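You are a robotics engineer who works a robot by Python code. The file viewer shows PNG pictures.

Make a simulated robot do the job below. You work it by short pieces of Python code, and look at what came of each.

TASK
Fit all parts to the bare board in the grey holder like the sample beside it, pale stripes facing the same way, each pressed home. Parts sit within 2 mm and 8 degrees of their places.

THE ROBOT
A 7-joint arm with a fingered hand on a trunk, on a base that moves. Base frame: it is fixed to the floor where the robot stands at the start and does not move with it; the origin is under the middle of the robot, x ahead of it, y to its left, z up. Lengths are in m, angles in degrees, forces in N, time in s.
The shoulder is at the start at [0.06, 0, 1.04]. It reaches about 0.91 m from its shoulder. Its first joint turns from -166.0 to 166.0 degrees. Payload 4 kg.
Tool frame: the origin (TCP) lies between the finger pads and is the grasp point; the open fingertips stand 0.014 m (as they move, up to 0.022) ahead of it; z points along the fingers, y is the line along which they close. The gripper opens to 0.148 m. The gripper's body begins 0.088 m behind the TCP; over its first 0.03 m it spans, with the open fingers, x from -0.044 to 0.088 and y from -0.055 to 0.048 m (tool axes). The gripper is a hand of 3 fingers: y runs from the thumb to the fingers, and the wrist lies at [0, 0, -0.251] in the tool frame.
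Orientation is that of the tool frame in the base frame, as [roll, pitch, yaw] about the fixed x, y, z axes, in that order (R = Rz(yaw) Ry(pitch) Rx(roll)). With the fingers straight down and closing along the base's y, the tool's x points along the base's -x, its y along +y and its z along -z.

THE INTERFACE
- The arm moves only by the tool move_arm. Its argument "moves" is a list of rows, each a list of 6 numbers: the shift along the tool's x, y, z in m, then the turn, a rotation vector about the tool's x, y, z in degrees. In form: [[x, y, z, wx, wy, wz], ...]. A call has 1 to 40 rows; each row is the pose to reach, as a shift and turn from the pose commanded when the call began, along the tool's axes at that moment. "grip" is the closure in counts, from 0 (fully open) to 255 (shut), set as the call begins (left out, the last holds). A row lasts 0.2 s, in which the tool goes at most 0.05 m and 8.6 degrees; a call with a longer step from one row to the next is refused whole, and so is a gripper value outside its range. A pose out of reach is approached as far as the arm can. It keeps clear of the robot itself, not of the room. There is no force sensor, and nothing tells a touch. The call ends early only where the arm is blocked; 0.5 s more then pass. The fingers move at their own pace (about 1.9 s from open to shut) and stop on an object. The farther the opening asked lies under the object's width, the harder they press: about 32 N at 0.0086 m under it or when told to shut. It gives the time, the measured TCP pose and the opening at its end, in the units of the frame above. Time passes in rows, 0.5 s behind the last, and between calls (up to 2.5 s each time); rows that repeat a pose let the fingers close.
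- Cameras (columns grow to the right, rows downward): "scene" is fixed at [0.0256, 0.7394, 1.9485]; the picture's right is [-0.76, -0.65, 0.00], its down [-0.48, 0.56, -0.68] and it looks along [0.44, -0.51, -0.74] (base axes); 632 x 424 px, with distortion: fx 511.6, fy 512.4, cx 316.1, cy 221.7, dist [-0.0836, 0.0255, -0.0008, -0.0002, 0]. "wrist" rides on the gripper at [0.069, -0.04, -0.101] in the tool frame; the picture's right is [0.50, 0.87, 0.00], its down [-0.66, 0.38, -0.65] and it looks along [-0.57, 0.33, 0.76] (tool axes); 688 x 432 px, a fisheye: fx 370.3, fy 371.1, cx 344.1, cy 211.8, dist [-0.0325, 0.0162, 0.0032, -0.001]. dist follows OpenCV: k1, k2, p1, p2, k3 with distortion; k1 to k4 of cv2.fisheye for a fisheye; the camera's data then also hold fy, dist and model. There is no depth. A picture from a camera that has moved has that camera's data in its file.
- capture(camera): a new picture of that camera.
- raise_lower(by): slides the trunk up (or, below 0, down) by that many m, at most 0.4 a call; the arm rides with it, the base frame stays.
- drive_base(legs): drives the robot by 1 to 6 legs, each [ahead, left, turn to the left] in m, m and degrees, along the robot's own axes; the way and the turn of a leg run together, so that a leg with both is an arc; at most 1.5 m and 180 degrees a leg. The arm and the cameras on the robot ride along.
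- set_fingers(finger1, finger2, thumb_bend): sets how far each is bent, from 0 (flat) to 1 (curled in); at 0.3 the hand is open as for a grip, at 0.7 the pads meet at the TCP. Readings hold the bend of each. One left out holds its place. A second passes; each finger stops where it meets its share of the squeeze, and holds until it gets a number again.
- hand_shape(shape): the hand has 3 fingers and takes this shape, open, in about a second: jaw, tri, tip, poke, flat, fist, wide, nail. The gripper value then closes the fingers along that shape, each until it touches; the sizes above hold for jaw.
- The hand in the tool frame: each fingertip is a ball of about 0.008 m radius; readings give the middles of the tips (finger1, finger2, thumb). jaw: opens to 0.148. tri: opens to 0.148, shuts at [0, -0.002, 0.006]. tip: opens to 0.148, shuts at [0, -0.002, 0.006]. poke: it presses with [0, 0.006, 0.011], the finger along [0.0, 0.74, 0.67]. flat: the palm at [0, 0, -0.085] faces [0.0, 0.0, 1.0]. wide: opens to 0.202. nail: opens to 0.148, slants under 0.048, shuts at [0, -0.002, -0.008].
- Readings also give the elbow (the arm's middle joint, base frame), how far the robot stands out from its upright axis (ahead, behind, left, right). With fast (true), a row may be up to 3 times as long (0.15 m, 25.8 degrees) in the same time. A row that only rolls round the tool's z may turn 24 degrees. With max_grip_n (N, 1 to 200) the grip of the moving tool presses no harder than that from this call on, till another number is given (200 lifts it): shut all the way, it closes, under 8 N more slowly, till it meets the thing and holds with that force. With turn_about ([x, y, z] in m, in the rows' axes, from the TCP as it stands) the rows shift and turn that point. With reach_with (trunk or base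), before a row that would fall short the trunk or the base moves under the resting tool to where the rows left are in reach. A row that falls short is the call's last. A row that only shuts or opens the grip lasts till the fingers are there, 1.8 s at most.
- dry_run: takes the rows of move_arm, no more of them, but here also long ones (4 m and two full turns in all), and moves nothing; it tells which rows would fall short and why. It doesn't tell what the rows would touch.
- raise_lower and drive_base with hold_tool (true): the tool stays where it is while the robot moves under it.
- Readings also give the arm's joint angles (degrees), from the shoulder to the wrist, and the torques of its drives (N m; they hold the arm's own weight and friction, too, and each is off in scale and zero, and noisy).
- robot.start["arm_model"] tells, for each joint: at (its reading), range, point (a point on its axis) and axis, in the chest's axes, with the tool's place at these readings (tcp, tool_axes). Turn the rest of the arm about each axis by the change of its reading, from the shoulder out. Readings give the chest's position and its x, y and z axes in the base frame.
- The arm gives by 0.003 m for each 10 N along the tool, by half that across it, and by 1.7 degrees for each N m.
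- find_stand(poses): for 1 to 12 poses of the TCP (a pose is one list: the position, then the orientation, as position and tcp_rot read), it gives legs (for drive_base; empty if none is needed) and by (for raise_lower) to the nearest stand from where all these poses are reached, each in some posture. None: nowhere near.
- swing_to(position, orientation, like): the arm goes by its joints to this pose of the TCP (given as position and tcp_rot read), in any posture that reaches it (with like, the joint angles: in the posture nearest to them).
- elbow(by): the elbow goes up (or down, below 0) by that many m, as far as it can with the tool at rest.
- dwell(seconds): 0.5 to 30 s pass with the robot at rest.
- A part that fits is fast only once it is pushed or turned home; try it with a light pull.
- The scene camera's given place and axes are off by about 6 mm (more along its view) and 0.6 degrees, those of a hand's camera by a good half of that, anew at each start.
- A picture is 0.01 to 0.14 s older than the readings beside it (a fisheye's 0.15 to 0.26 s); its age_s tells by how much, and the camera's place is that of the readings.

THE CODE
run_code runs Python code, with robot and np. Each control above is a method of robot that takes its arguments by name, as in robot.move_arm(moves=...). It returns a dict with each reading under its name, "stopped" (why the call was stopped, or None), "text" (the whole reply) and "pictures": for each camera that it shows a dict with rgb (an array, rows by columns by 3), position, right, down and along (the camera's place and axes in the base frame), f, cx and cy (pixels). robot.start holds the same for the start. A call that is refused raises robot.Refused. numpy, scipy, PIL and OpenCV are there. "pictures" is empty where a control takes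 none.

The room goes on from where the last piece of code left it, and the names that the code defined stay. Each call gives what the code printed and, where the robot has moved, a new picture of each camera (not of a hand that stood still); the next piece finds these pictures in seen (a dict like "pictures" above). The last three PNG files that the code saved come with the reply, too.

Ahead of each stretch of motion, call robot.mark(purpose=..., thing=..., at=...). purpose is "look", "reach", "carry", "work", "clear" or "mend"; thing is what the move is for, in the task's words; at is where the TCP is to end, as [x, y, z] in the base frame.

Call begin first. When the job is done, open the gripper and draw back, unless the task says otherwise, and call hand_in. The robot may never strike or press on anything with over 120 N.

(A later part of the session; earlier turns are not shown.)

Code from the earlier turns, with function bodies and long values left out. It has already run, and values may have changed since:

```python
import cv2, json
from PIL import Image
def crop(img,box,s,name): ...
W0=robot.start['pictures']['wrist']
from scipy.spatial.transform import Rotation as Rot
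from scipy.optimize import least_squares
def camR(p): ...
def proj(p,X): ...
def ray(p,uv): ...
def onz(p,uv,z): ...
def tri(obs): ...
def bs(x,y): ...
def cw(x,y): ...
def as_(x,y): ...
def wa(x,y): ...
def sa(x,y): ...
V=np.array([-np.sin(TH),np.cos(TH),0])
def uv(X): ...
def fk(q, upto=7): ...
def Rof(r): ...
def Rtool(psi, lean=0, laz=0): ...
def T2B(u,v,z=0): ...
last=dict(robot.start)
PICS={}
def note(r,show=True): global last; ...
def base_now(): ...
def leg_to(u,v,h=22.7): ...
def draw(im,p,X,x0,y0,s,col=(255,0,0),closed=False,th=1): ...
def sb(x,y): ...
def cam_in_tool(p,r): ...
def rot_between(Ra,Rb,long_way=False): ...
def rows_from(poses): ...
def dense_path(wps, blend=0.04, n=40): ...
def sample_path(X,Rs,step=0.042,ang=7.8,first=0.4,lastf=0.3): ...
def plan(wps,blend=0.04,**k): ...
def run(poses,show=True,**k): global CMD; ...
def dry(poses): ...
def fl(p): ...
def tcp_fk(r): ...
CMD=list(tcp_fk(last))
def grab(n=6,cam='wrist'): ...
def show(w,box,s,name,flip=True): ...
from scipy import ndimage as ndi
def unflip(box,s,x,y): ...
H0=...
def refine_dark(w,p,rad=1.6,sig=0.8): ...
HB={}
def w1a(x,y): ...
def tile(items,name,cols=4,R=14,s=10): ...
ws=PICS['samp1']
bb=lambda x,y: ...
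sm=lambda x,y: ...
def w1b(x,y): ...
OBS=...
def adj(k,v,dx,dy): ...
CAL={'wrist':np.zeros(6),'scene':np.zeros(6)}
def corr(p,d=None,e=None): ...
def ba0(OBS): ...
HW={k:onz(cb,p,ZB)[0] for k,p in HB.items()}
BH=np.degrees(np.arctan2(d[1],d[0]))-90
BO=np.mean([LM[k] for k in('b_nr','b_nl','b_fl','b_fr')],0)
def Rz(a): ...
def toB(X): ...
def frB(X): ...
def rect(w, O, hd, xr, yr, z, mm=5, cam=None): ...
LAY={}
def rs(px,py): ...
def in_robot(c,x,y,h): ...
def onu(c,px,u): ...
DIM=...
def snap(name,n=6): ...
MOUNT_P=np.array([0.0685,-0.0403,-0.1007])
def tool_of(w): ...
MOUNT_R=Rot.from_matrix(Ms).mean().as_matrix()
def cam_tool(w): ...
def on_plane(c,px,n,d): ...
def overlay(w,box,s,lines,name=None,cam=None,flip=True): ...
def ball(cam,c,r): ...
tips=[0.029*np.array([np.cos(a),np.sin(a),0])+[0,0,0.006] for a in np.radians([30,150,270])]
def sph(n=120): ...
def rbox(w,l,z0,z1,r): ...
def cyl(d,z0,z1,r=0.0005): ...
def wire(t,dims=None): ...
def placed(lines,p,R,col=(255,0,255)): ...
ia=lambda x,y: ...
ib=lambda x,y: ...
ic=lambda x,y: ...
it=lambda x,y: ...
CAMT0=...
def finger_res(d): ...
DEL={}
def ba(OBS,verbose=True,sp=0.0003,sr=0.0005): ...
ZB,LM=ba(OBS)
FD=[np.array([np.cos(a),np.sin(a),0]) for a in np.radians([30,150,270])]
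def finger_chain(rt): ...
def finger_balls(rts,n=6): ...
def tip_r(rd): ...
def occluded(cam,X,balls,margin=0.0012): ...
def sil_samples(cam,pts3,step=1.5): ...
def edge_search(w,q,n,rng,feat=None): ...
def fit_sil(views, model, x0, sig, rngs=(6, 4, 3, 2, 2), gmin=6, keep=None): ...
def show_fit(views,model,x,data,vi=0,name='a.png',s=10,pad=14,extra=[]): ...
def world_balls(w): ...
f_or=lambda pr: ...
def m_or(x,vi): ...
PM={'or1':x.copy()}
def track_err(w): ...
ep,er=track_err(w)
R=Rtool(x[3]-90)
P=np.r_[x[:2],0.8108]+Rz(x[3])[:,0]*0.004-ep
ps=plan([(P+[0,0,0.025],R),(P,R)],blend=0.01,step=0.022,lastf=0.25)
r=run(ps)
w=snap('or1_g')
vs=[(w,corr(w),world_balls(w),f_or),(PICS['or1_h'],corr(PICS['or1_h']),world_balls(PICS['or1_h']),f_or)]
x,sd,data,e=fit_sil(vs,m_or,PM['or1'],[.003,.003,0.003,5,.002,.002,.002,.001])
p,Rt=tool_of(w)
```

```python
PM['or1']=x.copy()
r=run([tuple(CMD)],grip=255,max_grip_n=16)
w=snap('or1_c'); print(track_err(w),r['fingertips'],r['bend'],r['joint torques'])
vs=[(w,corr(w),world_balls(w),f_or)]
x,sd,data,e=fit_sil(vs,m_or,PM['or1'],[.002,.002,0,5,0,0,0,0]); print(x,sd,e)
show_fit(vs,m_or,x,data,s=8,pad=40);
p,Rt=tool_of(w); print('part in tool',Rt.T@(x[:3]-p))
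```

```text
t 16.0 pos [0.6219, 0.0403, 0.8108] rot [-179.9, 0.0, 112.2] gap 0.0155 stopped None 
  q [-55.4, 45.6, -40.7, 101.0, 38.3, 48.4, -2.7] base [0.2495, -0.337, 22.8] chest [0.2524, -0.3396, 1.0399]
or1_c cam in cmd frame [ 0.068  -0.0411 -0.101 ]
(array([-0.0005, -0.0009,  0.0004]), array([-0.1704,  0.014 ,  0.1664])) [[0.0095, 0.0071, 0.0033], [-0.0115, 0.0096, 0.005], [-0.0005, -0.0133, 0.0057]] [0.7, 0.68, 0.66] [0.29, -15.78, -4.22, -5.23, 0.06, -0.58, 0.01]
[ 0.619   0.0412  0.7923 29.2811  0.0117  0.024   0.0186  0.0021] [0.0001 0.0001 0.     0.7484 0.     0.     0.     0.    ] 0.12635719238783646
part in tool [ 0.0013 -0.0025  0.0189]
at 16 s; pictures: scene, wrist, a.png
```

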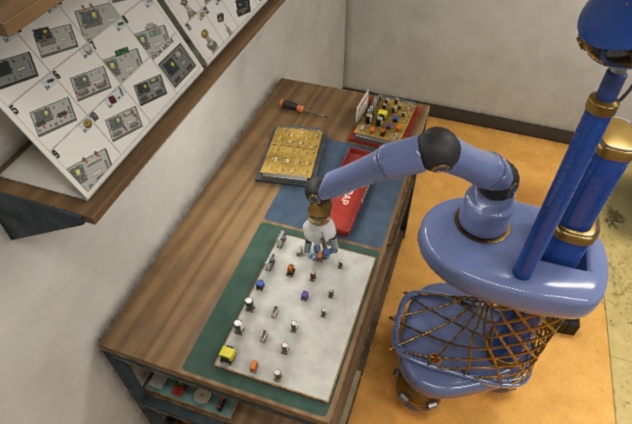

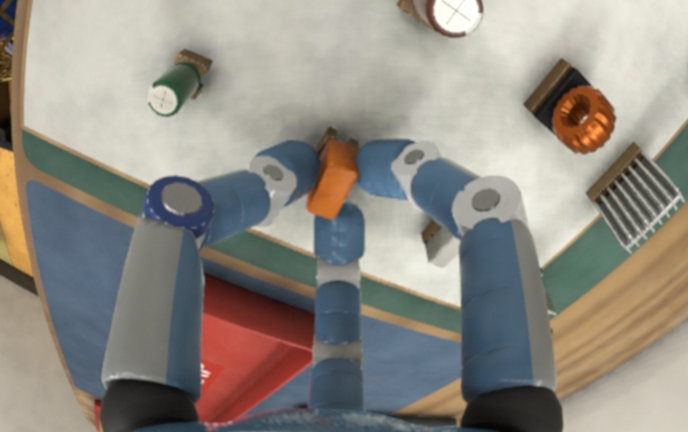

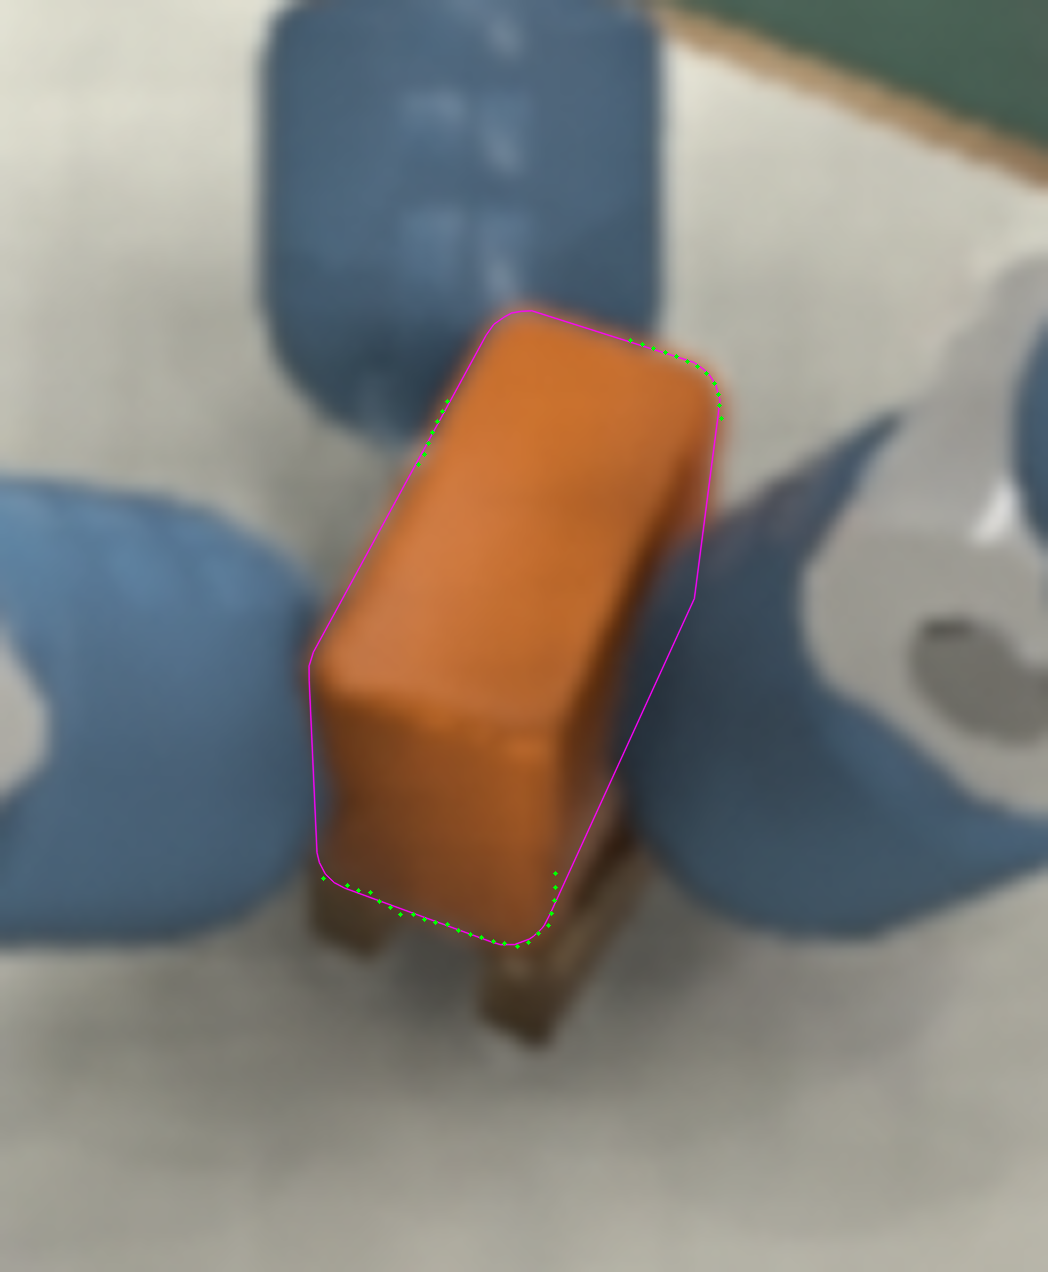

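```python
def update_layout():
    global HW,BH,BO,LAY,HL
    cb=corr(PICS['bare1'],None,DEL.get('bare1')); HW={k:onz(cb,p,ZB)[0] for k,p in HB.items()}
    d=np.sum([HW[k,0]-HW[k,1] for k in H0 if k[0] not in 'KBG' or k=='BLUE'],0); BH=np.degrees(np.arctan2(d[1],d[0]))-90
    BO=np.mean([LM[k] for k in('b_nr','b_nl','b_fl','b_fr')],0);BO[2]=ZB
    LAY={k:toB([HW[k,0],HW[k,1]]).mean(0)[:2] for k in H0}; HL={k:toB(v)[0] for k,v in HW.items()}
    print(BH,BO,[round(1e3*np.linalg.norm(HW[k,0]-HW[k,1]),2) for k in('F','HS_a','HS_b','YEL','CN1','CN2','OR_near','OR_far')])
update_layout()
def tgt(k): return frB(np.r_[LAY[k],0])[0]
robot.mark(purpose='carry',thing='orange capacitor',at=fl(tgt('OR_near')+[0,0,0.019]))
P0=CMD[0].copy()
ps=plan([(P0+[0,0,0.03],CMD[1]),(P0+[0,0,0.065]-V*0.03,CMD[1])],blend=0.02,step=0.03,first=0.25); r=run(ps)
def drive(u,v,h=22.7,**k):
    global CMD
    c0=np.array(last['chest position']);h0=base_now()[2]
    r=note(robot.drive_base(legs=[leg_to(u,v,h)],**k)); c1=np.array(r['chest position']); h1=base_now()[2]
    if not k.get('hold_tool'):
        D=Rz(h1-h0); c0[2]=c1[2]=0; CMD=[D@(CMD[0]-c0)+c1,D@CMD[1]]
    print('base uv',uv(np.array(r['chest position']))[0],h1,r['stands out']); return r
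r=drive(0.133,-0.53)
w=snap('or1_l'); print(track_err(w),r['fingertips'],r['bend'],r['joint torques'])
show(w,(270,100,410,260),8,'a.png')
```

```text
31.42420431252131 [ 0.9887 -0.2459  0.8088] [np.float64(19.98), np.float64(28.08), np.float64(27.7), np.float64(24.07), np.float64(16.0), np.float64(16.04), np.float64(15.94), np.float64(15.83)]
t 17.5 pos [0.6336, 0.012, 0.8758] rot [180.0, 0.0, 112.2] gap 0.0149 stopped None 
  q [-55.9, 37.5, -45.1, 102.1, 32.0, 54.2, -2.1] base [0.2495, -0.337, 22.8] chest [0.2526, -0.3394, 1.0399]
t 19.0 pos [0.7105, -0.0883, 0.8767] rot [-180.0, 0.1, 111.9] gap 0.0157 stopped None 
  q [-55.8, 37.5, -45.1, 102.0, 32.0, 54.2, -2.1] base [0.3295, -0.4368, 22.5] chest [0.3275, -0.4392, 1.0401]
base uv [ 0.1326 -0.5316  1.0401] 22.700522825071094 [0.538, 0.292, 0.335, 0.292]
or1_l cam in cmd frame [ 0.0679 -0.039  -0.0991]
(array([ 0.0017, -0.0002, -0.0014]), array([-0.1418, -0.13  ,  0.1134])) [[0.013, 0.0058, 0.0034], [-0.0097, 0.0052, 0.0037], [0.0006, -0.0133, 0.0048]] [0.67, 0.69, 0.66] [-0.06, -13.59, -3.31, -5.13, 0.0, 0.04, -0.01]
at 19 s; pictures: scene, wrist, a.png
```

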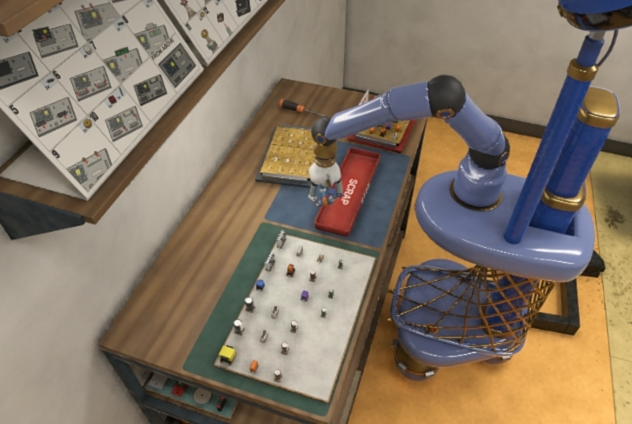

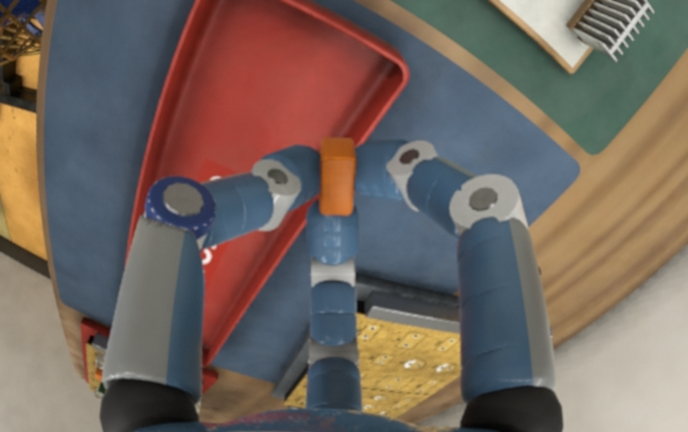

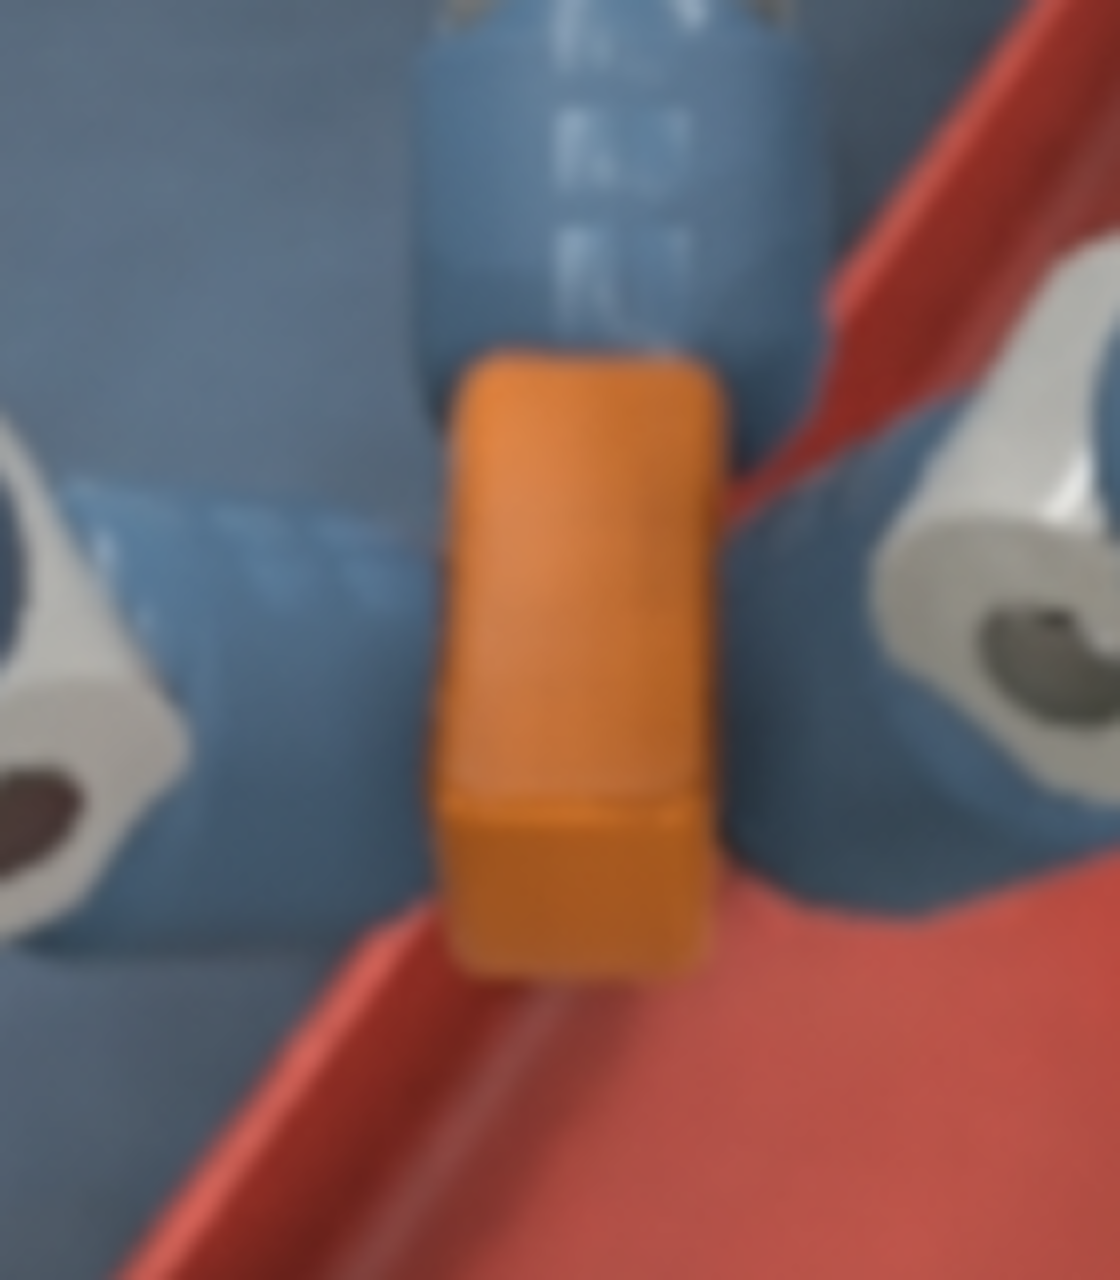

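```python
def occluded(cam,X,balls,margin=0.0003,back=0.004):
    o=cam['position']; d=X-o; L=np.linalg.norm(d,axis=1); d=d/L[:,None]; e=balls[:,:3]-o
    tc=d@e.T; dist=np.sqrt(np.maximum((e*e).sum(1)[None]-tc*tc,0)); r=balls[:,3]+margin
    enter=tc-np.sqrt(np.maximum(r*r-dist*dist,0))
    return ((dist<r)&(tc<L[:,None]+0.004)&(enter<L[:,None]+0.0)).any(1)
def fit2(views,model,x0,sig,rngs=(6,4,3,2,2),gmin=6,keep=None,xprior=None):
    # model(x,vi) -> (convex pieces, polylines [N x 3, with weight])
    x=np.array(x0,float); x0=x.copy() if xprior is None else np.array(xprior,float); sig=np.array(sig,float); free=sig>0
    for rng in rngs:
        data=[]
        for vi,(w,cam,balls,feat) in enumerate(views):
            pcs,lns=model(x,vi); hulls=[cv2.convexHull(proj(cam,p).astype(np.float32)) for p in pcs]
            for pi,p in enumerate(pcs+lns):
                if pi<len(pcs): A,B,t,n=sil_samples(cam,p)
                else:
                    q=proj(cam,p); Ls=np.linalg.norm(np.diff(q,axis=0),axis=1); cum=np.r_[0,np.cumsum(Ls)]; s=np.arange(.75,cum[-1],1.5)
                    if len(s)==0: continue
                    A=np.searchsorted(cum,s)-1;B=A+1;t=(s-cum[A])/Ls[A]; e=(q[B]-q[A])/Ls[A][:,None]; n=np.c_[e[:,1],-e[:,0]]
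                X=p[A]+t[:,None]*(p[B]-p[A]); q=proj(cam,X)
                ok=(q[:,0]>4)&(q[:,1]>4)&(q[:,0]<683)&(q[:,1]<427)
                if balls is not None: ok&=~occluded(cam,X,balls)
                if pi<len(pcs):
                    for pj,h in enumerate(hulls):
                        if pj!=pi: ok&=np.array([cv2.pointPolygonTest(h,(float(a),float(b)),True)<-1.0 for a,b in q])
                if keep is not None: ok&=keep(X,n,x,vi,pi)
                off,g=edge_search(w,q,n,rng,feat if pi<len(pcs) else None); ok&=g>(gmin if pi<len(pcs) else gmin/2)
                data.append((vi,pi,A[ok],B[ok],t[ok],n[ok],(q+off[:,None]*n)[ok],np.clip(g[ok]/25,0.4,1)))
        def res(z):
            y=x.copy(); y[free]=x0[free]+z*sig[free]; out=[z]; M=[sum(model(y,vi),[]) for vi in range(len(views))]
            for vi,pi,A,B,t,n,e,wt in data:
                if len(A)==0: continue
                p=M[vi][pi]; out.append(((proj(views[vi][1],p[A]+t[:,None]*(p[B]-p[A]))-e)*n).sum(1)*wt/0.5)
            return np.concatenate(out)
        s=least_squares(res,(x-x0)[free]/sig[free],loss='cauchy' if rng<=3 else 'soft_l1'); x[free]=x0[free]+s.x*sig[free]
    sd=np.zeros(len(x)); sd[free]=np.sqrt(np.diag(np.linalg.inv(s.jac.T@s.jac+0.05*np.eye(free.sum()))))*sig[free]
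    return x,sd,data,float(np.median(abs(s.fun[free.sum():])))*0.5
def show2(views,model,x,data,vi=0,name='a.png',s=8,pad=25,extra=[]):
    ln=model(x,vi)[1]
    return show_fit(views,lambda x,vi:model(x,vi)[0],x,data,vi,name,s,pad,[(l,(0,255,255)) for l in ln]+extra)
def Rpose(x): return Rot.from_rotvec(np.radians([x[4],x[5],0])).as_matrix()@Rz(x[3])
def box_lines(w,l,h,r,camp,z0=0):
    k=r*0.293; out=[]; a,b=w/2-k,l/2-k; m=r+0.0005
    for s in(-1,1):
        if s*camp[0]>w/2+0.012: out.append(np.array([[s*a,-l/2+m,h-k],[s*a,l/2-m,h-k]]))
        if s*camp[1]>l/2+0.012: out.append(np.array([[-w/2+m,s*b,h-k],[w/2-m,s*b,h-k]]))
    return out
def make_box_model(w,l,h,r,views,x0):
    pts=rbox(w,l,0,h,r); R0=Rpose(x0); LN=[box_lines(w,l,h,r,R0.T@(v[1]['position']-np.array(x0[:3]))) for v in views]
    def m(x,vi):
        R=Rpose(x); return [pts@R.T+x[:3]],[q@R.T+x[:3] for q in LN[vi]]
    return m
# check on the rails
wg=PICS['or1_g']; vs=[(wg,corr(wg),world_balls(wg),f_or)]; x0=[*PM['or1'][:4],0,0]
m=make_box_model(0.0117,0.024,0.0183,0.002,vs,x0); x,sd,data,e=fit2(vs,m,x0,[.002,.002,0.0005,5,5,5]); print(x,sd,e); i1=show2(vs,m,x,data,name='b.png')
w=PICS['or1_l']; p,Rt=tool_of(w); vs=[(w,corr(w),world_balls(w),f_or)]
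x0=[*(p+Rt@[0.0052,-0.003,0.018]),22+30,0,0]
m=make_box_model(0.0117,0.024,0.0183,0.002,vs,x0); x,sd,data,e=fit2(vs,m,x0,[.004,.004,0.002,10,10,10],rngs=(10,8,6,4,3,2)); print(x,sd,e); show2(vs,m,x,data)
print('in tool',Rt.T@(x[:3]-p))
```

```text
[ 0.618   0.0395  0.7936 22.6223  0.0661 -0.5291] [0.0002 0.0002 0.0003 0.2629 0.3526 0.3486] 0.11522982598807602
[ 0.7083 -0.0851  0.8581 48.2127 -8.3532 -3.8884] [0.0003 0.0003 0.0004 0.3493 0.7205 0.6426] 0.14042725918727048
in tool [ 0.0035 -0.0026  0.0164]
at 19 s; pictures: b.png, a.png
```

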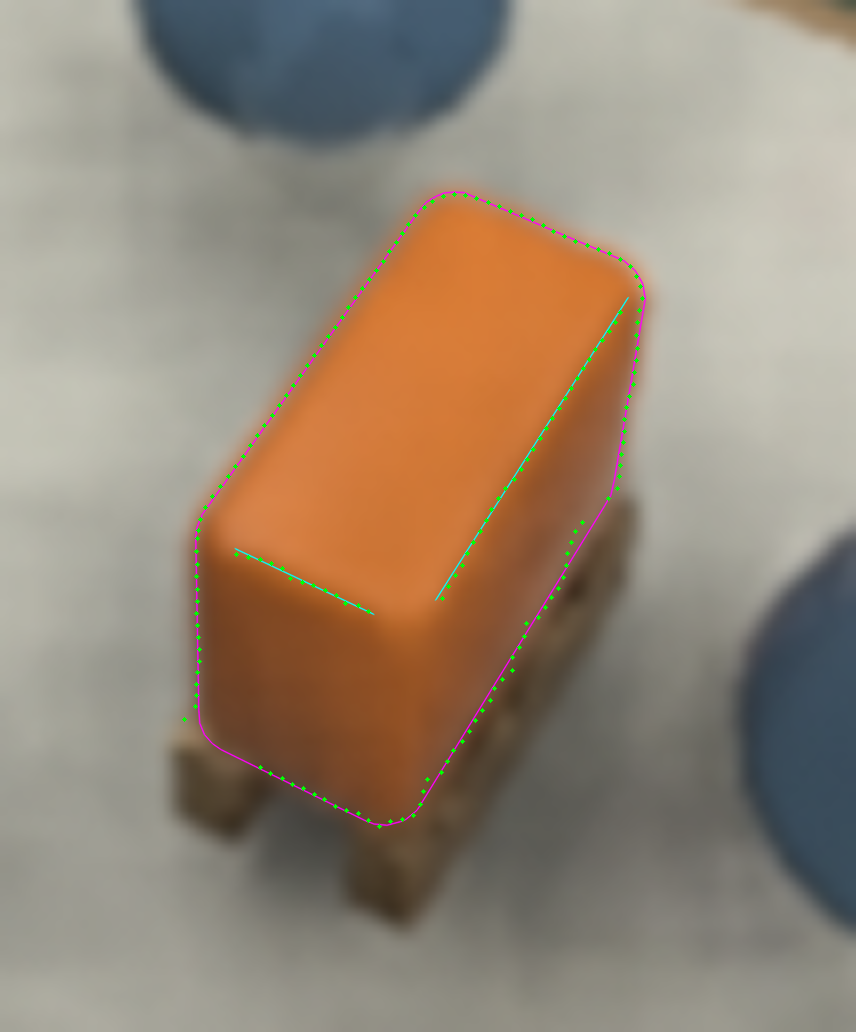

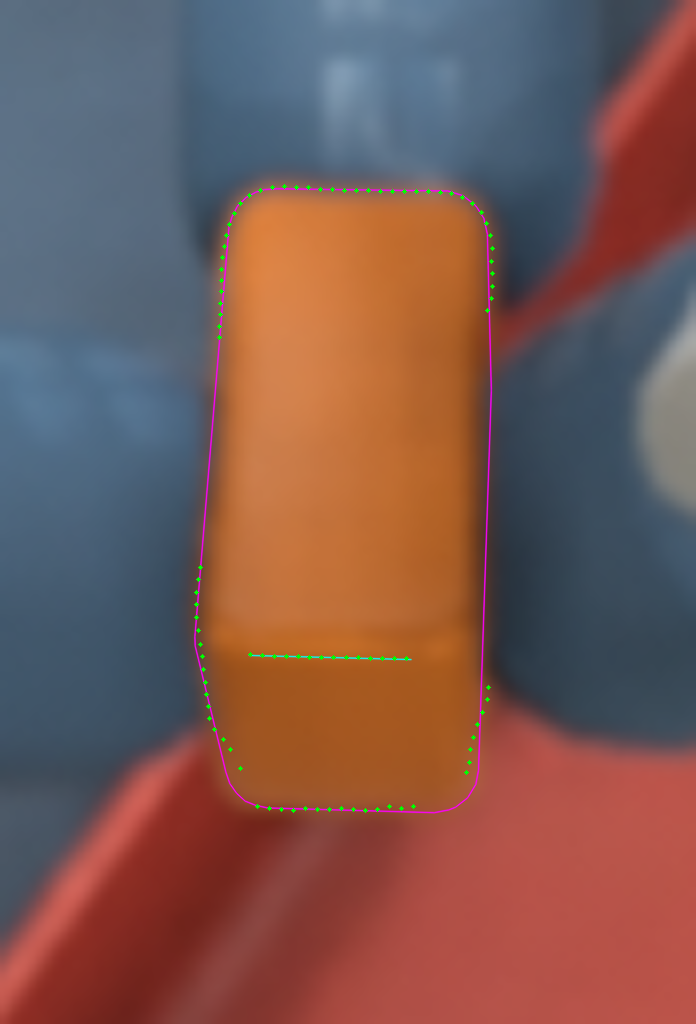

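```python
def in_hand(w,x):
    p,Rt=tool_of(w); return Rt.T@(np.array(x[:3])-p),Rt.T@Rpose(x)
def tool_for(IH,pos,yaw):
    Rt=Rz(yaw)@IH[1].T; return np.array(pos)-Rt@IH[0],Rt
def pose_x(p,R):
    z=R[:,2]; ax=np.cross([0,0,1],z); n=np.linalg.norm(ax); rv=ax/max(n,1e-12)*np.arcsin(min(n,1)); R2=Rot.from_rotvec(-rv).as_matrix()@R
    return np.r_[p,np.degrees(np.arctan2(R2[1,0],R2[0,0])),np.degrees(rv[:2])]
def predict(w,IH):
    p,Rt=tool_of(w); return pose_x(p+Rt@IH[0],Rt@IH[1])
IH=in_hand(w,x)
P,R=tool_for(IH,tgt('OR_near')+[0,0,0.016],BH)
ps=plan([(P+[0,0,0.03],R),(P,R)],blend=0.03,step=0.035); dry(ps)
r=run(ps)
w=snap('or1_p'); print(track_err(w),r['fingertips'],r['bend'],r['joint torques'])
vs=[(w,corr(w),world_balls(w),f_or)]; x0=predict(w,IH); print('pred',x0)
f_or2=lambda pr:(pr[...,0]-1.3*pr[...,1])*1.5
vs=[(w,corr(w),world_balls(w),None)]
m=make_box_model(0.0117,0.024,0.0183,0.002,vs,x0); x,sd,data,e=fit2(vs,m,x0,[.002,.002,0.001,5,5,5],rngs=(6,4,3,2)); print(x,sd,e); show2(vs,m,x,data)
def hole_lines(keys=None,col=(255,0,0),r=0.0012):
    a=np.linspace(0,2*np.pi,17); c=np.c_[r*np.cos(a),r*np.sin(a),0*a]
    return [(frB(HL[k])+c,col) for k in HL if keys is None or k[0] in keys]
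overlay(w,(150,0,560,330),3.6,hole_lines(),'b.png');
```

```text
10 every row is in reach
fingertips at the last pose, as now bent (base frame): [[0.919, -0.223, 0.839], [0.92, -0.246, 0.836], [0.901, -0.238, 0.836]]
t 21.3 pos [0.9133, -0.2356, 0.8402] rot [-179.7, -8.8, 95.4] gap 0.0155 stopped None 
  q [-15.9, 53.2, -40.3, 79.0, 45.8, 63.7, -17.8] base [0.3292, -0.4364, 22.5] chest [0.3275, -0.4379, 1.0401]
or1_p cam in cmd frame [ 0.0696 -0.0403 -0.1001]
(array([ 0.0005,  0.0011, -0.0002]), array([-0.1348, -0.1628,  0.3006])) [[0.013, 0.0058, 0.0034], [-0.0096, 0.0051, 0.0044], [-0.0009, -0.0116, 0.0052]] [0.67, 0.69, 0.67] [-0.51, -18.39, -3.8, -5.0, 0.1, 0.0, -0.03]
pred [ 0.9107 -0.2312  0.8246 31.7248 -0.1344 -0.1631]
[ 0.911  -0.2302  0.8246 36.4438  2.4365 -0.2478] [0.0001 0.0002 0.0003 0.2396 0.4851 0.4602] 0.15586614964989873
at 21 s; pictures: scene, wrist, a.png, b.png
```

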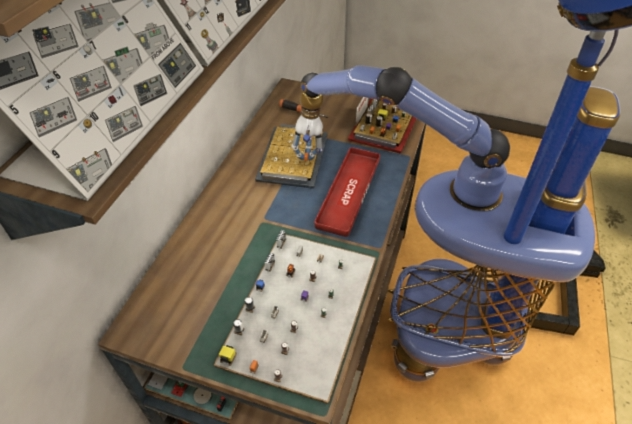

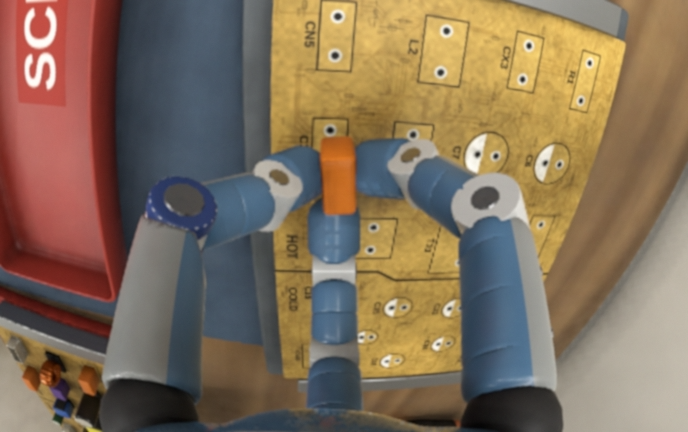

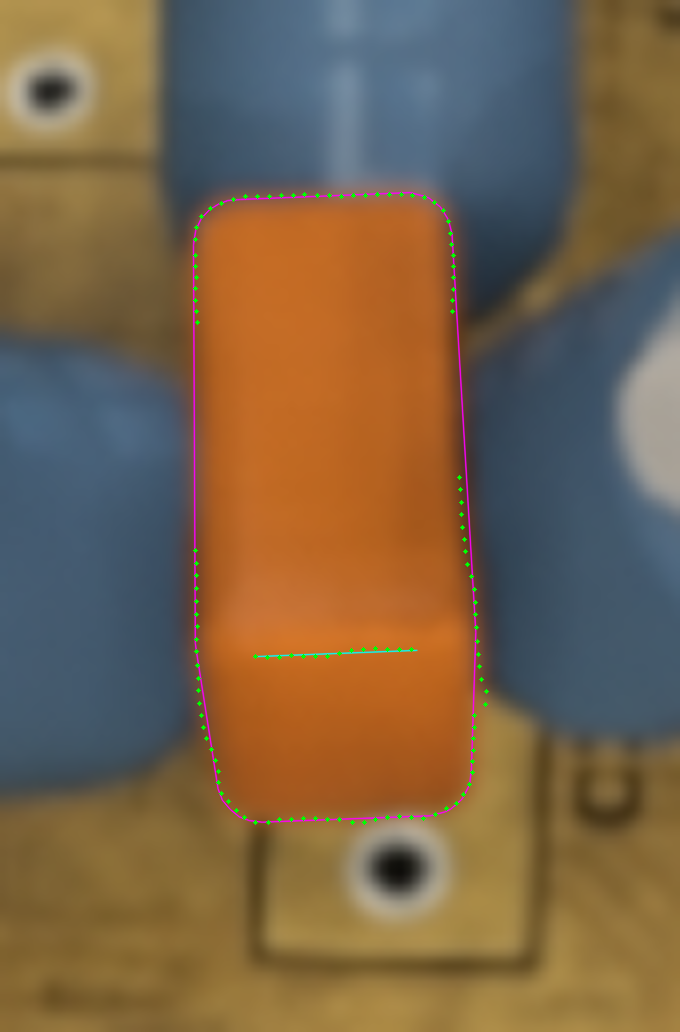

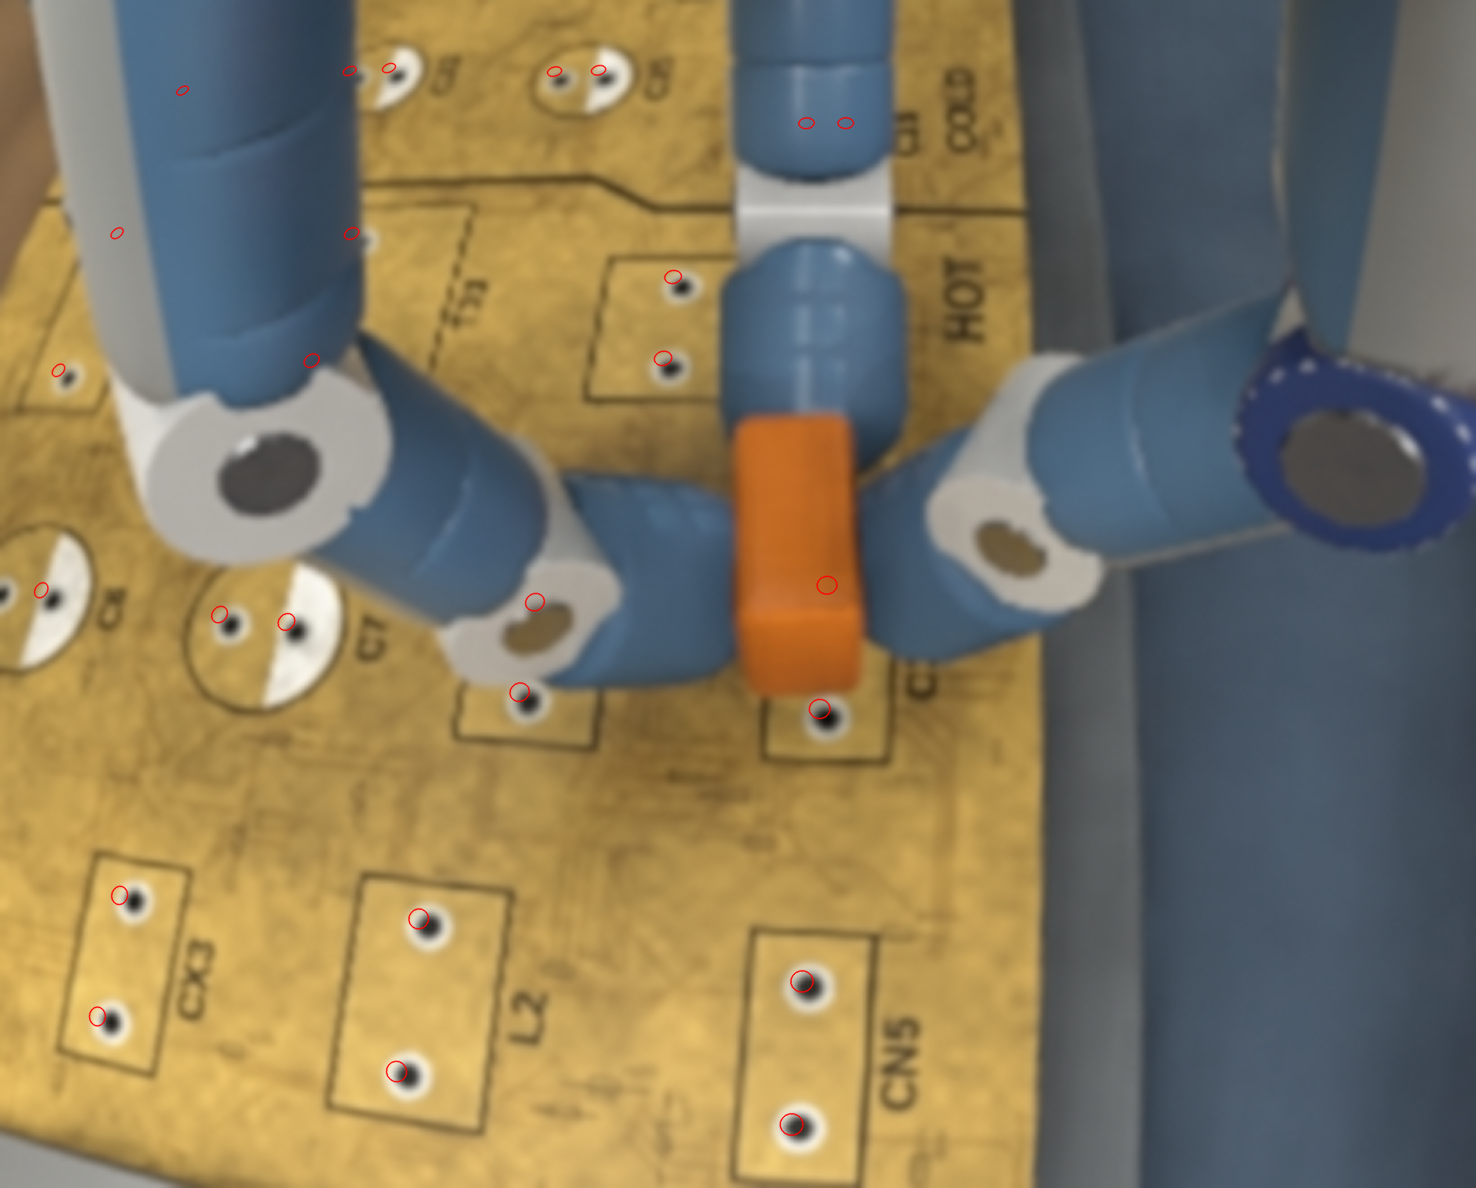

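```python
PLACED={}
def part_hull(cam,t,x,grow=0.001):
    k,w_,l,h=DIM[t]; pts=(cyl(w_+2*grow,0,h+grow) if k=='c' else rbox(w_+2*grow,l+2*grow,0,h+grow,0))@Rpose(x).T+x[:3]
    return cv2.convexHull(proj(cam,pts).astype(np.float32))
def hole_center(w,cam,X,rad):
    # rectify round X and find the dark hole inside its pale ring
    im=rect(w,X,0,(-.006,.006),(-.006,.006),X[2],mm=10,cam=cam).astype(np.float32); g=0.5*im[...,0]+0.5*im[...,1]
    L=ndi.gaussian_laplace(g,8.0)*64; n=g.shape[0]; yy,xx=np.mgrid[:g.shape[0],:g.shape[1]]
    Lm=np.where(np.hypot(xx-60,yy-60)<rad*1e4,L,-1e9); i=np.unravel_index(Lm.argmax(),L.shape)
    wt=np.clip(L-0.5*L[i],0,None)*(np.hypot(xx-i[1],yy-i[0])<14)
    if L[i]<=0: return None,0
    cy,cx=(wt*yy).sum()/wt.sum(),(wt*xx).sum()/wt.sum()
    return X+[0.006-cy*1e-4,0.006-cx*1e-4,0],L[i]
def find_holes(name,held=None,rad=0.0025,minL=14):
    w=PICS[name]; cam=corr(w,None,DEL.get(name)); bl=world_balls(w); hs=[part_hull(cam,t,x) for t,x in list(PLACED.values())+([held] if held else [])]
    out={}
    for k in HL:
        X=frB(HL[k])[0]; q=proj(cam,X)[0]
        if not(12<q[0]<676 and 12<q[1]<400) or k[0] in PLACED: continue
        d=X-cam['position']
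        if -d[2]/np.linalg.norm(d)<0.5: continue
        if occluded(cam,X[None],bl,margin=0.002)[0] or any(cv2.pointPolygonTest(h,(float(q[0]),float(q[1])),True)>-4 for h in hs): continue
        Y,L=hole_center(w,cam,X,rad)
        if Y is not None and L>minL: out[k]=(proj(cam,Y)[0],Y-X,L)
    return out
DIM['OR']=('b',0.012,0.024,0.018)
hs=find_holes('or1_p',('OR',x))
for k,v in hs.items(): print(k,(v[1]*1e3).round(2),round(float(v[2])))
xin=x.copy()
for k,v in hs.items(): OBS[k]['or1_p']=v[0]
ZB,LM=ba(OBS,False); update_layout()
hs=find_holes('or1_p',('OR',x)); print(np.array([v[1] for v in hs.values()]).T*1e3)
```

```text
('F', 0) [-2.69 -1.08  0.  ] 89
('F', 1) [-2.96 -0.99  0.  ] 57
('K_far', 0) [-3.14 -0.29  0.  ] 34
('K_far', 1) [-2.98 -0.21  0.  ] 58
('OR_far', 0) [-2.04 -0.83  0.  ] 106
('OR_far', 1) [-2.26 -0.88  0.  ] 102
('B_b', 0) [-2.84  1.24  0.  ] 24
('B_b', 1) [-3.02  0.91  0.  ] 27
('IND', 0) [-1.38 -0.47  0.  ] 104
('IND', 1) [-1.61 -0.08  0.  ] 98
('PUR', 0) [-1.77  0.38  0.  ] 77
('BLUE', 0) [-1.94  0.8   0.  ] 70
('BLUE', 1) [-2.29  0.83  0.  ] 76
('B_c', 0) [-2.48  1.28  0.  ] 46
('B_c', 1) [-2.6   1.13  0.  ] 56
('B_d', 0) [-2.84  1.37  0.  ] 18
('B_d', 1) [-2.81  1.11  0.  ] 30
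('G_mid', 0) [-2.56  1.4   0.  ] 40
('CN1', 0) [-0.92 -0.12  0.  ] 103
('CN1', 1) [-1.08  0.13  0.  ] 95
cal [ 0.0037 -0.0008 -0.0043  0.0055  0.0003 -0.0017 -0.0002  0.0016 -0.003  -0.0013 -0.0048 -0.0034  0.808 ] 
sd [0.0003 0.0006 0.0011 0.0011 0.0012 0.0011 0.0053 0.0051 0.0054 0.003  0.0033 0.0043 0.0013] rms 0.5527561714874886 fing [ 0.0112 -0.1165 -1.0612  0.4432]
bare1 [-0.27 -0.45  0.27  0.34 -0.34 -0.19]
or1_h [-0.24 -0.29 -0.05  0.04 -0.15  0.03]
or1_p [ 0.28  0.83 -0.56 -0.05  0.19  0.04]
samp1 [ 0.19 -0.08  0.01  0.14  0.21 -0.03]
w0 [-0.15  0.1  -0.02 -0.11 -0.17 -0.2 ]
w1 [ 0.09  0.12  0.09 -0.28  0.19  0.4 ]
31.375275333415075 [ 0.9881 -0.246   0.808 ] [np.float64(20.0), np.float64(28.09), np.float64(27.7), np.float64(24.09), np.float64(16.04), np.float64(16.05), np.float64(15.96), np.float64(15.85)]
[[-0.0994 -0.384  -0.5093 -0.3338  0.0397 -0.078   0.113  -0.3856  0.2003  0.085   0.0086 -0.0178 -0.2968  0.0425 -0.1823 -0.2895 -0.2561 -0.1518
   0.1535  0.0979]
 [-0.0189 -0.184   0.1279  0.1129 -0.1181 -0.3427  0.2486  0.0139 -0.0977  0.0993  0.2086  0.1084  0.0211  0.2451  0.0678  0.121  -0.2372  0.1178
  -0.0837  0.0156]
 [ 0.      0.      0.      0.      0.      0.      0.      0.      0.      0.      0.      0.      0.      0.      0.      0.      0.      0.
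   0.      0.    ]]
at 21 s; pictures: none, as the robot has not moved
```

```python
def relayout():
    global HL,LAY
    update_layout()
    for k in HL:
        if k in LM and len(OBS[k])>=2: HL[k]=toB(LM[k])[0]*[1,1,0]
    LAY={k:((HL[k,0]+HL[k,1])/2)[:2] for k in H0}
relayout()
def register(name,held=None,verbose=True):
    w=PICS[name]; DEL.setdefault(name,np.zeros(6))
    for rad in (0.003,0.0012):
        hs=find_holes(name,held,rad); ks=list(hs)
        if len(ks)<2: print('few holes',len(ks)); return corr(w,None,DEL[name])
        X=frB([HL[k] for k in ks]); q=np.array([hs[k][0] for k in ks]); sg=np.array([0.0012]*3+[0.001]*3)
        def res(z): return np.r_[z,((proj(corr(w,None,z*sg),X)-q)/0.3).ravel()]
        s=least_squares(res,DEL[name]/sg,loss='soft_l1'); DEL[name]=s.x*sg
    w['holes']={k:hs[k][0] for k in ks}
    if verbose: print(name,'holes',len(ks),'rms px %.2f'%(np.sqrt(np.mean(s.fun[6:]**2))*0.3),'del',(DEL[name]*1e3).round(2))
    return corr(w,None,DEL[name])
def tool_true(name):
    # tool pose in the board-registered world
    c=corr(PICS[name],None,DEL.get(name)); ct=corr(CAMT0); R=camR(c)@camR(ct).T; return c['position']-R@ct['position'],R
def balls_true(name):
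    p,R=tool_true(name); b=finger_balls(tip_r(PICS[name]['read'])); b[:,:3]=b[:,:3]@R.T+p; return b
def in_hand(name,x):
    p,Rt=tool_true(name); return Rt.T@(np.array(x[:3])-p),Rt.T@Rpose(x)
def predict(name,IH):
    p,Rt=tool_true(name); return pose_x(p+Rt@IH[0],Rt@IH[1])
def cmd_for(name,IH,pos,yaw):
    # command that puts the part there, allowing for the offset between command and true pose in that picture
    P,R=tool_for(IH,pos,yaw); p,Rt=tool_true(name); c=PICS[name]['cmd']
    return P+(c[0]-p),(c[1]@Rt.T)@R
def rel(x,key):
    d=toB(x[:3])[0]-np.r_[LAY[key],0]; t=Rz(BH).T@[x[4],x[5],0]; yaw=(x[3]-BH+180)%360-180
    return 'off mm %s yaw %.1f tilt %s'%((d*1e3).round(2),yaw,t[:2].round(1))
cam=register('or1_p',('OR',xin)); vs=[(w,cam,balls_true('or1_p'),None)]
m=make_box_model(0.0117,0.024,0.0183,0.002,vs,xin); x,sd,data,e=fit2(vs,m,xin,[.002,.002,0.002,5,5,5],rngs=(6,4,3,2)); print(x,sd,e,rel(x,'OR_near'))
IH=in_hand('or1_p',x); print(IH[0])
P,R=cmd_for('or1_p',IH,tgt('OR_near')+[0,0,0.007],BH)
r=run(plan([(P,R)],step=0.006,ang=3))
w=snap('or1_p2'); x0=predict('or1_p2',IH); DEL['or1_p2']=DEL['or1_p'].copy(); cam=register('or1_p2',('OR',x0)); x0=predict('or1_p2',IH); print('pred',rel(x0,'OR_near'))
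vs=[(w,cam,balls_true('or1_p2'),None)]
m=make_box_model(0.0117,0.024,0.0183,0.002,vs,x0); x,sd,data,e=fit2(vs,m,x0,[.002,.002,0.001,5,5,5],rngs=(6,4,3,2)); print(x,sd,e,rel(x,'OR_near')); show2(vs,m,x,data,extra=hole_lines())
print(r['fingertips'],r['joint torques'],track_err(w))
```

```text
31.375275333415075 [ 0.9881 -0.246   0.808 ] [np.float64(20.0), np.float64(28.09), np.float64(27.7), np.float64(24.09), np.float64(16.04), np.float64(16.05), np.float64(15.96), np.float64(15.85)]
or1_p holes 20 rms px 0.10 del [ 0.21  0.86 -0.66 -0.21  0.58  0.1 ]
[ 0.9114 -0.2303  0.8259 36.4675  2.6046 -0.2812] [0.0001 0.0002 0.0003 0.238  0.4835 0.4591] 0.14978360029905088 off mm [ 2.59  0.96 17.83] yaw 5.1 tilt [ 2.1 -1.6]
[ 0.0047 -0.0022  0.0164]
t 22.5 pos [0.9112, -0.2386, 0.8298] rot [-179.1, -6.6, 90.3] gap 0.0154 stopped None 
  q [-17.4, 54.6, -41.6, 79.2, 45.6, 62.7, -12.2] base [0.3292, -0.4364, 22.5] chest [0.3274, -0.4378, 1.0401]
or1_p2 cam in cmd frame [ 0.0684 -0.0382 -0.1013]
or1_p2 holes 22 rms px 0.16 del [-1.19 -0.53 -0.27  0.33  0.32  1.19]
pred off mm [ 0.26 -0.77  6.47] yaw 0.2 tilt [ 0.3 -0.1]
[ 0.9103 -0.2327  0.8146 31.6589  1.4813  0.0946] [0.0002 0.0002 0.0003 0.2391 0.4891 0.5102] 0.18098549547084825 off mm [ 0.42 -0.6   6.54] yaw 0.3 tilt [ 1.3 -0.7]
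[[0.013, 0.0058, 0.0034], [-0.0096, 0.0051, 0.0044], [-0.0009, -0.0116, 0.0052]] [-0.11, -18.11, -3.83, -5.14, 0.2, -0.1, -0.05] (array([0.0028, 0.0004, 0.0005]), array([ 0.1126, -0.0971,  0.5128]))
at 23 s; pictures: scene, wrist, a.png
```

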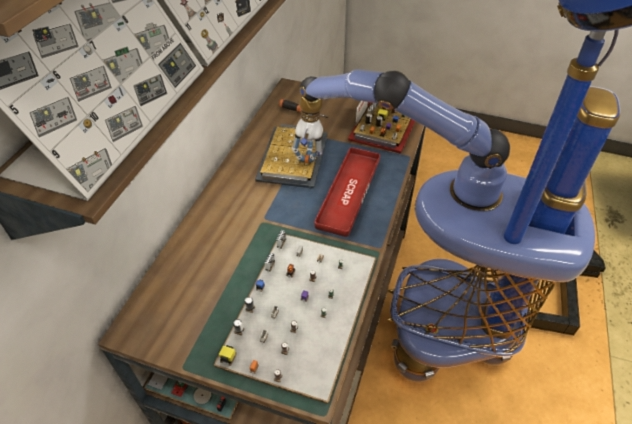

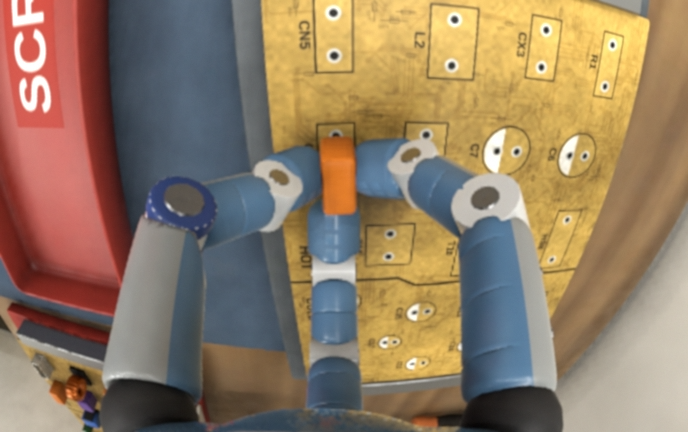

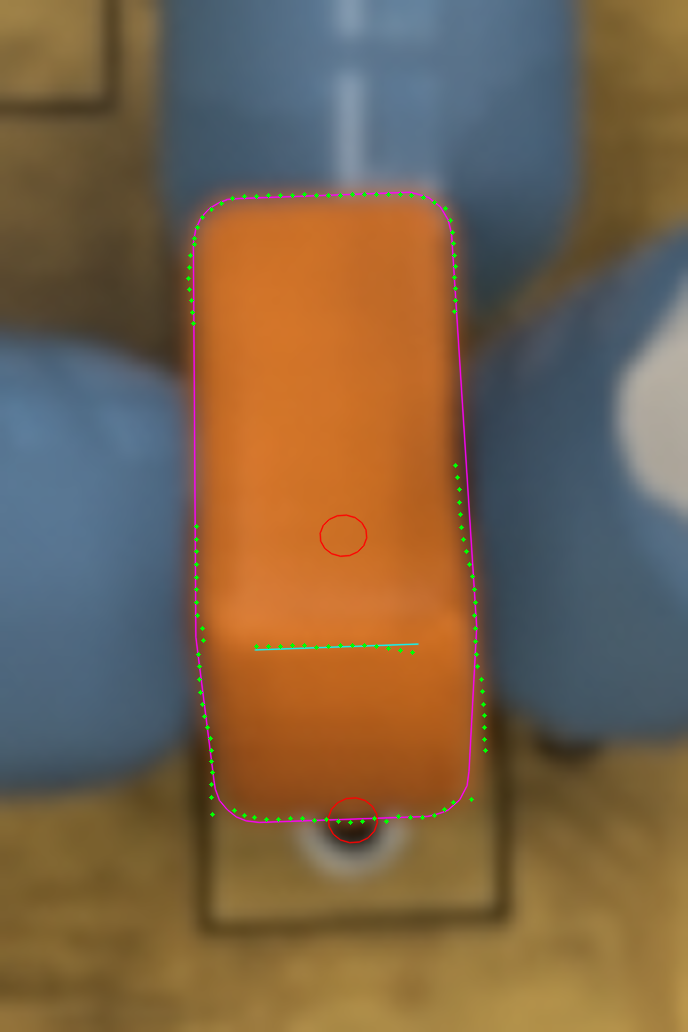

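```python
def jac_force(rd,ref):
    # force on the surroundings from the change of joint torques (rough)
    q=np.array(rd['joint angles']); A=np.array(rd['chest axes']).T; p0,_,_=fk(q); J=np.array([(fk(q+np.eye(7)[i]*0.01)[0]-p0)/np.radians(0.01) for i in range(7)])
    dt=np.array(rd['joint torques'])-np.array(ref['joint torques']); F=np.linalg.lstsq(J[:6],dt[:6],rcond=None)[0]; return A@F
def look(name,prev,IH,t,key,mk,feat=None,sig=[.002,.002,0.0015,5,5,5],show_=True,rngs=(6,4,3,2),**kw):
    w=snap(name); 
    # start from the last picture's offset between command and truth
    p,Rt=tool_true(prev); c=PICS[prev]['cmd']; Rg=(Rt@c[1].T)@CMD[1]; pg=CMD[0]+p-c[0]; ct=corr(CAMT0); c0=corr(w); R0=camR(c0)
    DEL[name]=np.r_[R0.T@(pg+Rg@ct['position']-c0['position']),Rot.from_matrix(R0.T@Rg@camR(ct)).as_rotvec()]*0.5
    cam=register(name,(t,predict(name,IH))); x0=predict(name,IH); print('pred',rel(x0,key),' tool-cmd mm',((tool_true(name)[0]-CMD[0])*1e3).round(2))
    vs=[(w,cam,balls_true(name),feat)]; m=mk(vs,x0); x,sd,data,e=fit2(vs,m,x0,sig,rngs=rngs,**kw)
    print('fit ',rel(x,key),'sd',(sd[:3]*1e3).round(2),sd[3:].round(1),'e %.2f'%e); print('tips',last['fingertips'],'tq',last['joint torques'])
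    if show_: show2(vs,m,x,data,extra=hole_lines())
    return x
mk_or=lambda vs,x0:make_box_model(0.0117,0.024,0.0183,0.002,vs,x0)
print('tool-cmd',(tool_true('or1_p')[0]-PICS['or1_p']['cmd'][0])*1e3,(tool_true('or1_p2')[0]-CMD[0])*1e3)
IH=in_hand('or1_p2',x); ref=dict(last)
def shift(d): return (CMD[0]+Rz(BH)@np.array(d),CMD[1].copy())
robot.mark(purpose='carry',thing='orange capacitor',at=fl(CMD[0]-[0,0,0.0065]))
r=run([shift([-0.0004,0.0007,-0.001]),shift([-0.0004,0.0007,-0.003]),shift([-0.0004,0.0007,-0.005])])
x=look('or1_p3','or1_p2',IH,'OR','OR_near',mk_or); print(jac_force(r,ref))
```

```text
tool-cmd [0.8551 0.9271 0.8971] [1.5115 0.3365 0.3343]
t 23.6 pos [0.9116, -0.2389, 0.8279] rot [-179.2, -6.6, 90.3] gap 0.0153 stopped None 
  q [-17.4, 54.7, -41.4, 79.5, 45.7, 62.2, -12.3] base [0.3292, -0.4364, 22.5] chest [0.3272, -0.438, 1.0401]
or1_p3 cam in cmd frame [ 0.0695 -0.0386 -0.1038]
or1_p3 holes 19 rms px 0.32 del [-1.28 -0.4   0.89  0.02  0.58 -0.22]
pred off mm [0.4  0.3  3.24] yaw 0.3 tilt [ 1.3 -0.8]  tool-cmd mm [1.71 0.68 2.03]
fit  off mm [ 0.7  -0.53  3.37] yaw 0.4 tilt [-1.5 -1.3] sd [0.17 0.16 0.29] [0.3 0.5 0.5] e 0.22
tips [[0.013, 0.0058, 0.0034], [-0.0096, 0.0051, 0.0044], [-0.0005, -0.0107, 0.0041]] tq [-0.29, -14.99, -2.92, -3.75, 0.04, 0.1, 0.01]
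[-0.4555  0.02   -5.6775]
at 24 s; pictures: scene, wrist, a.png
```

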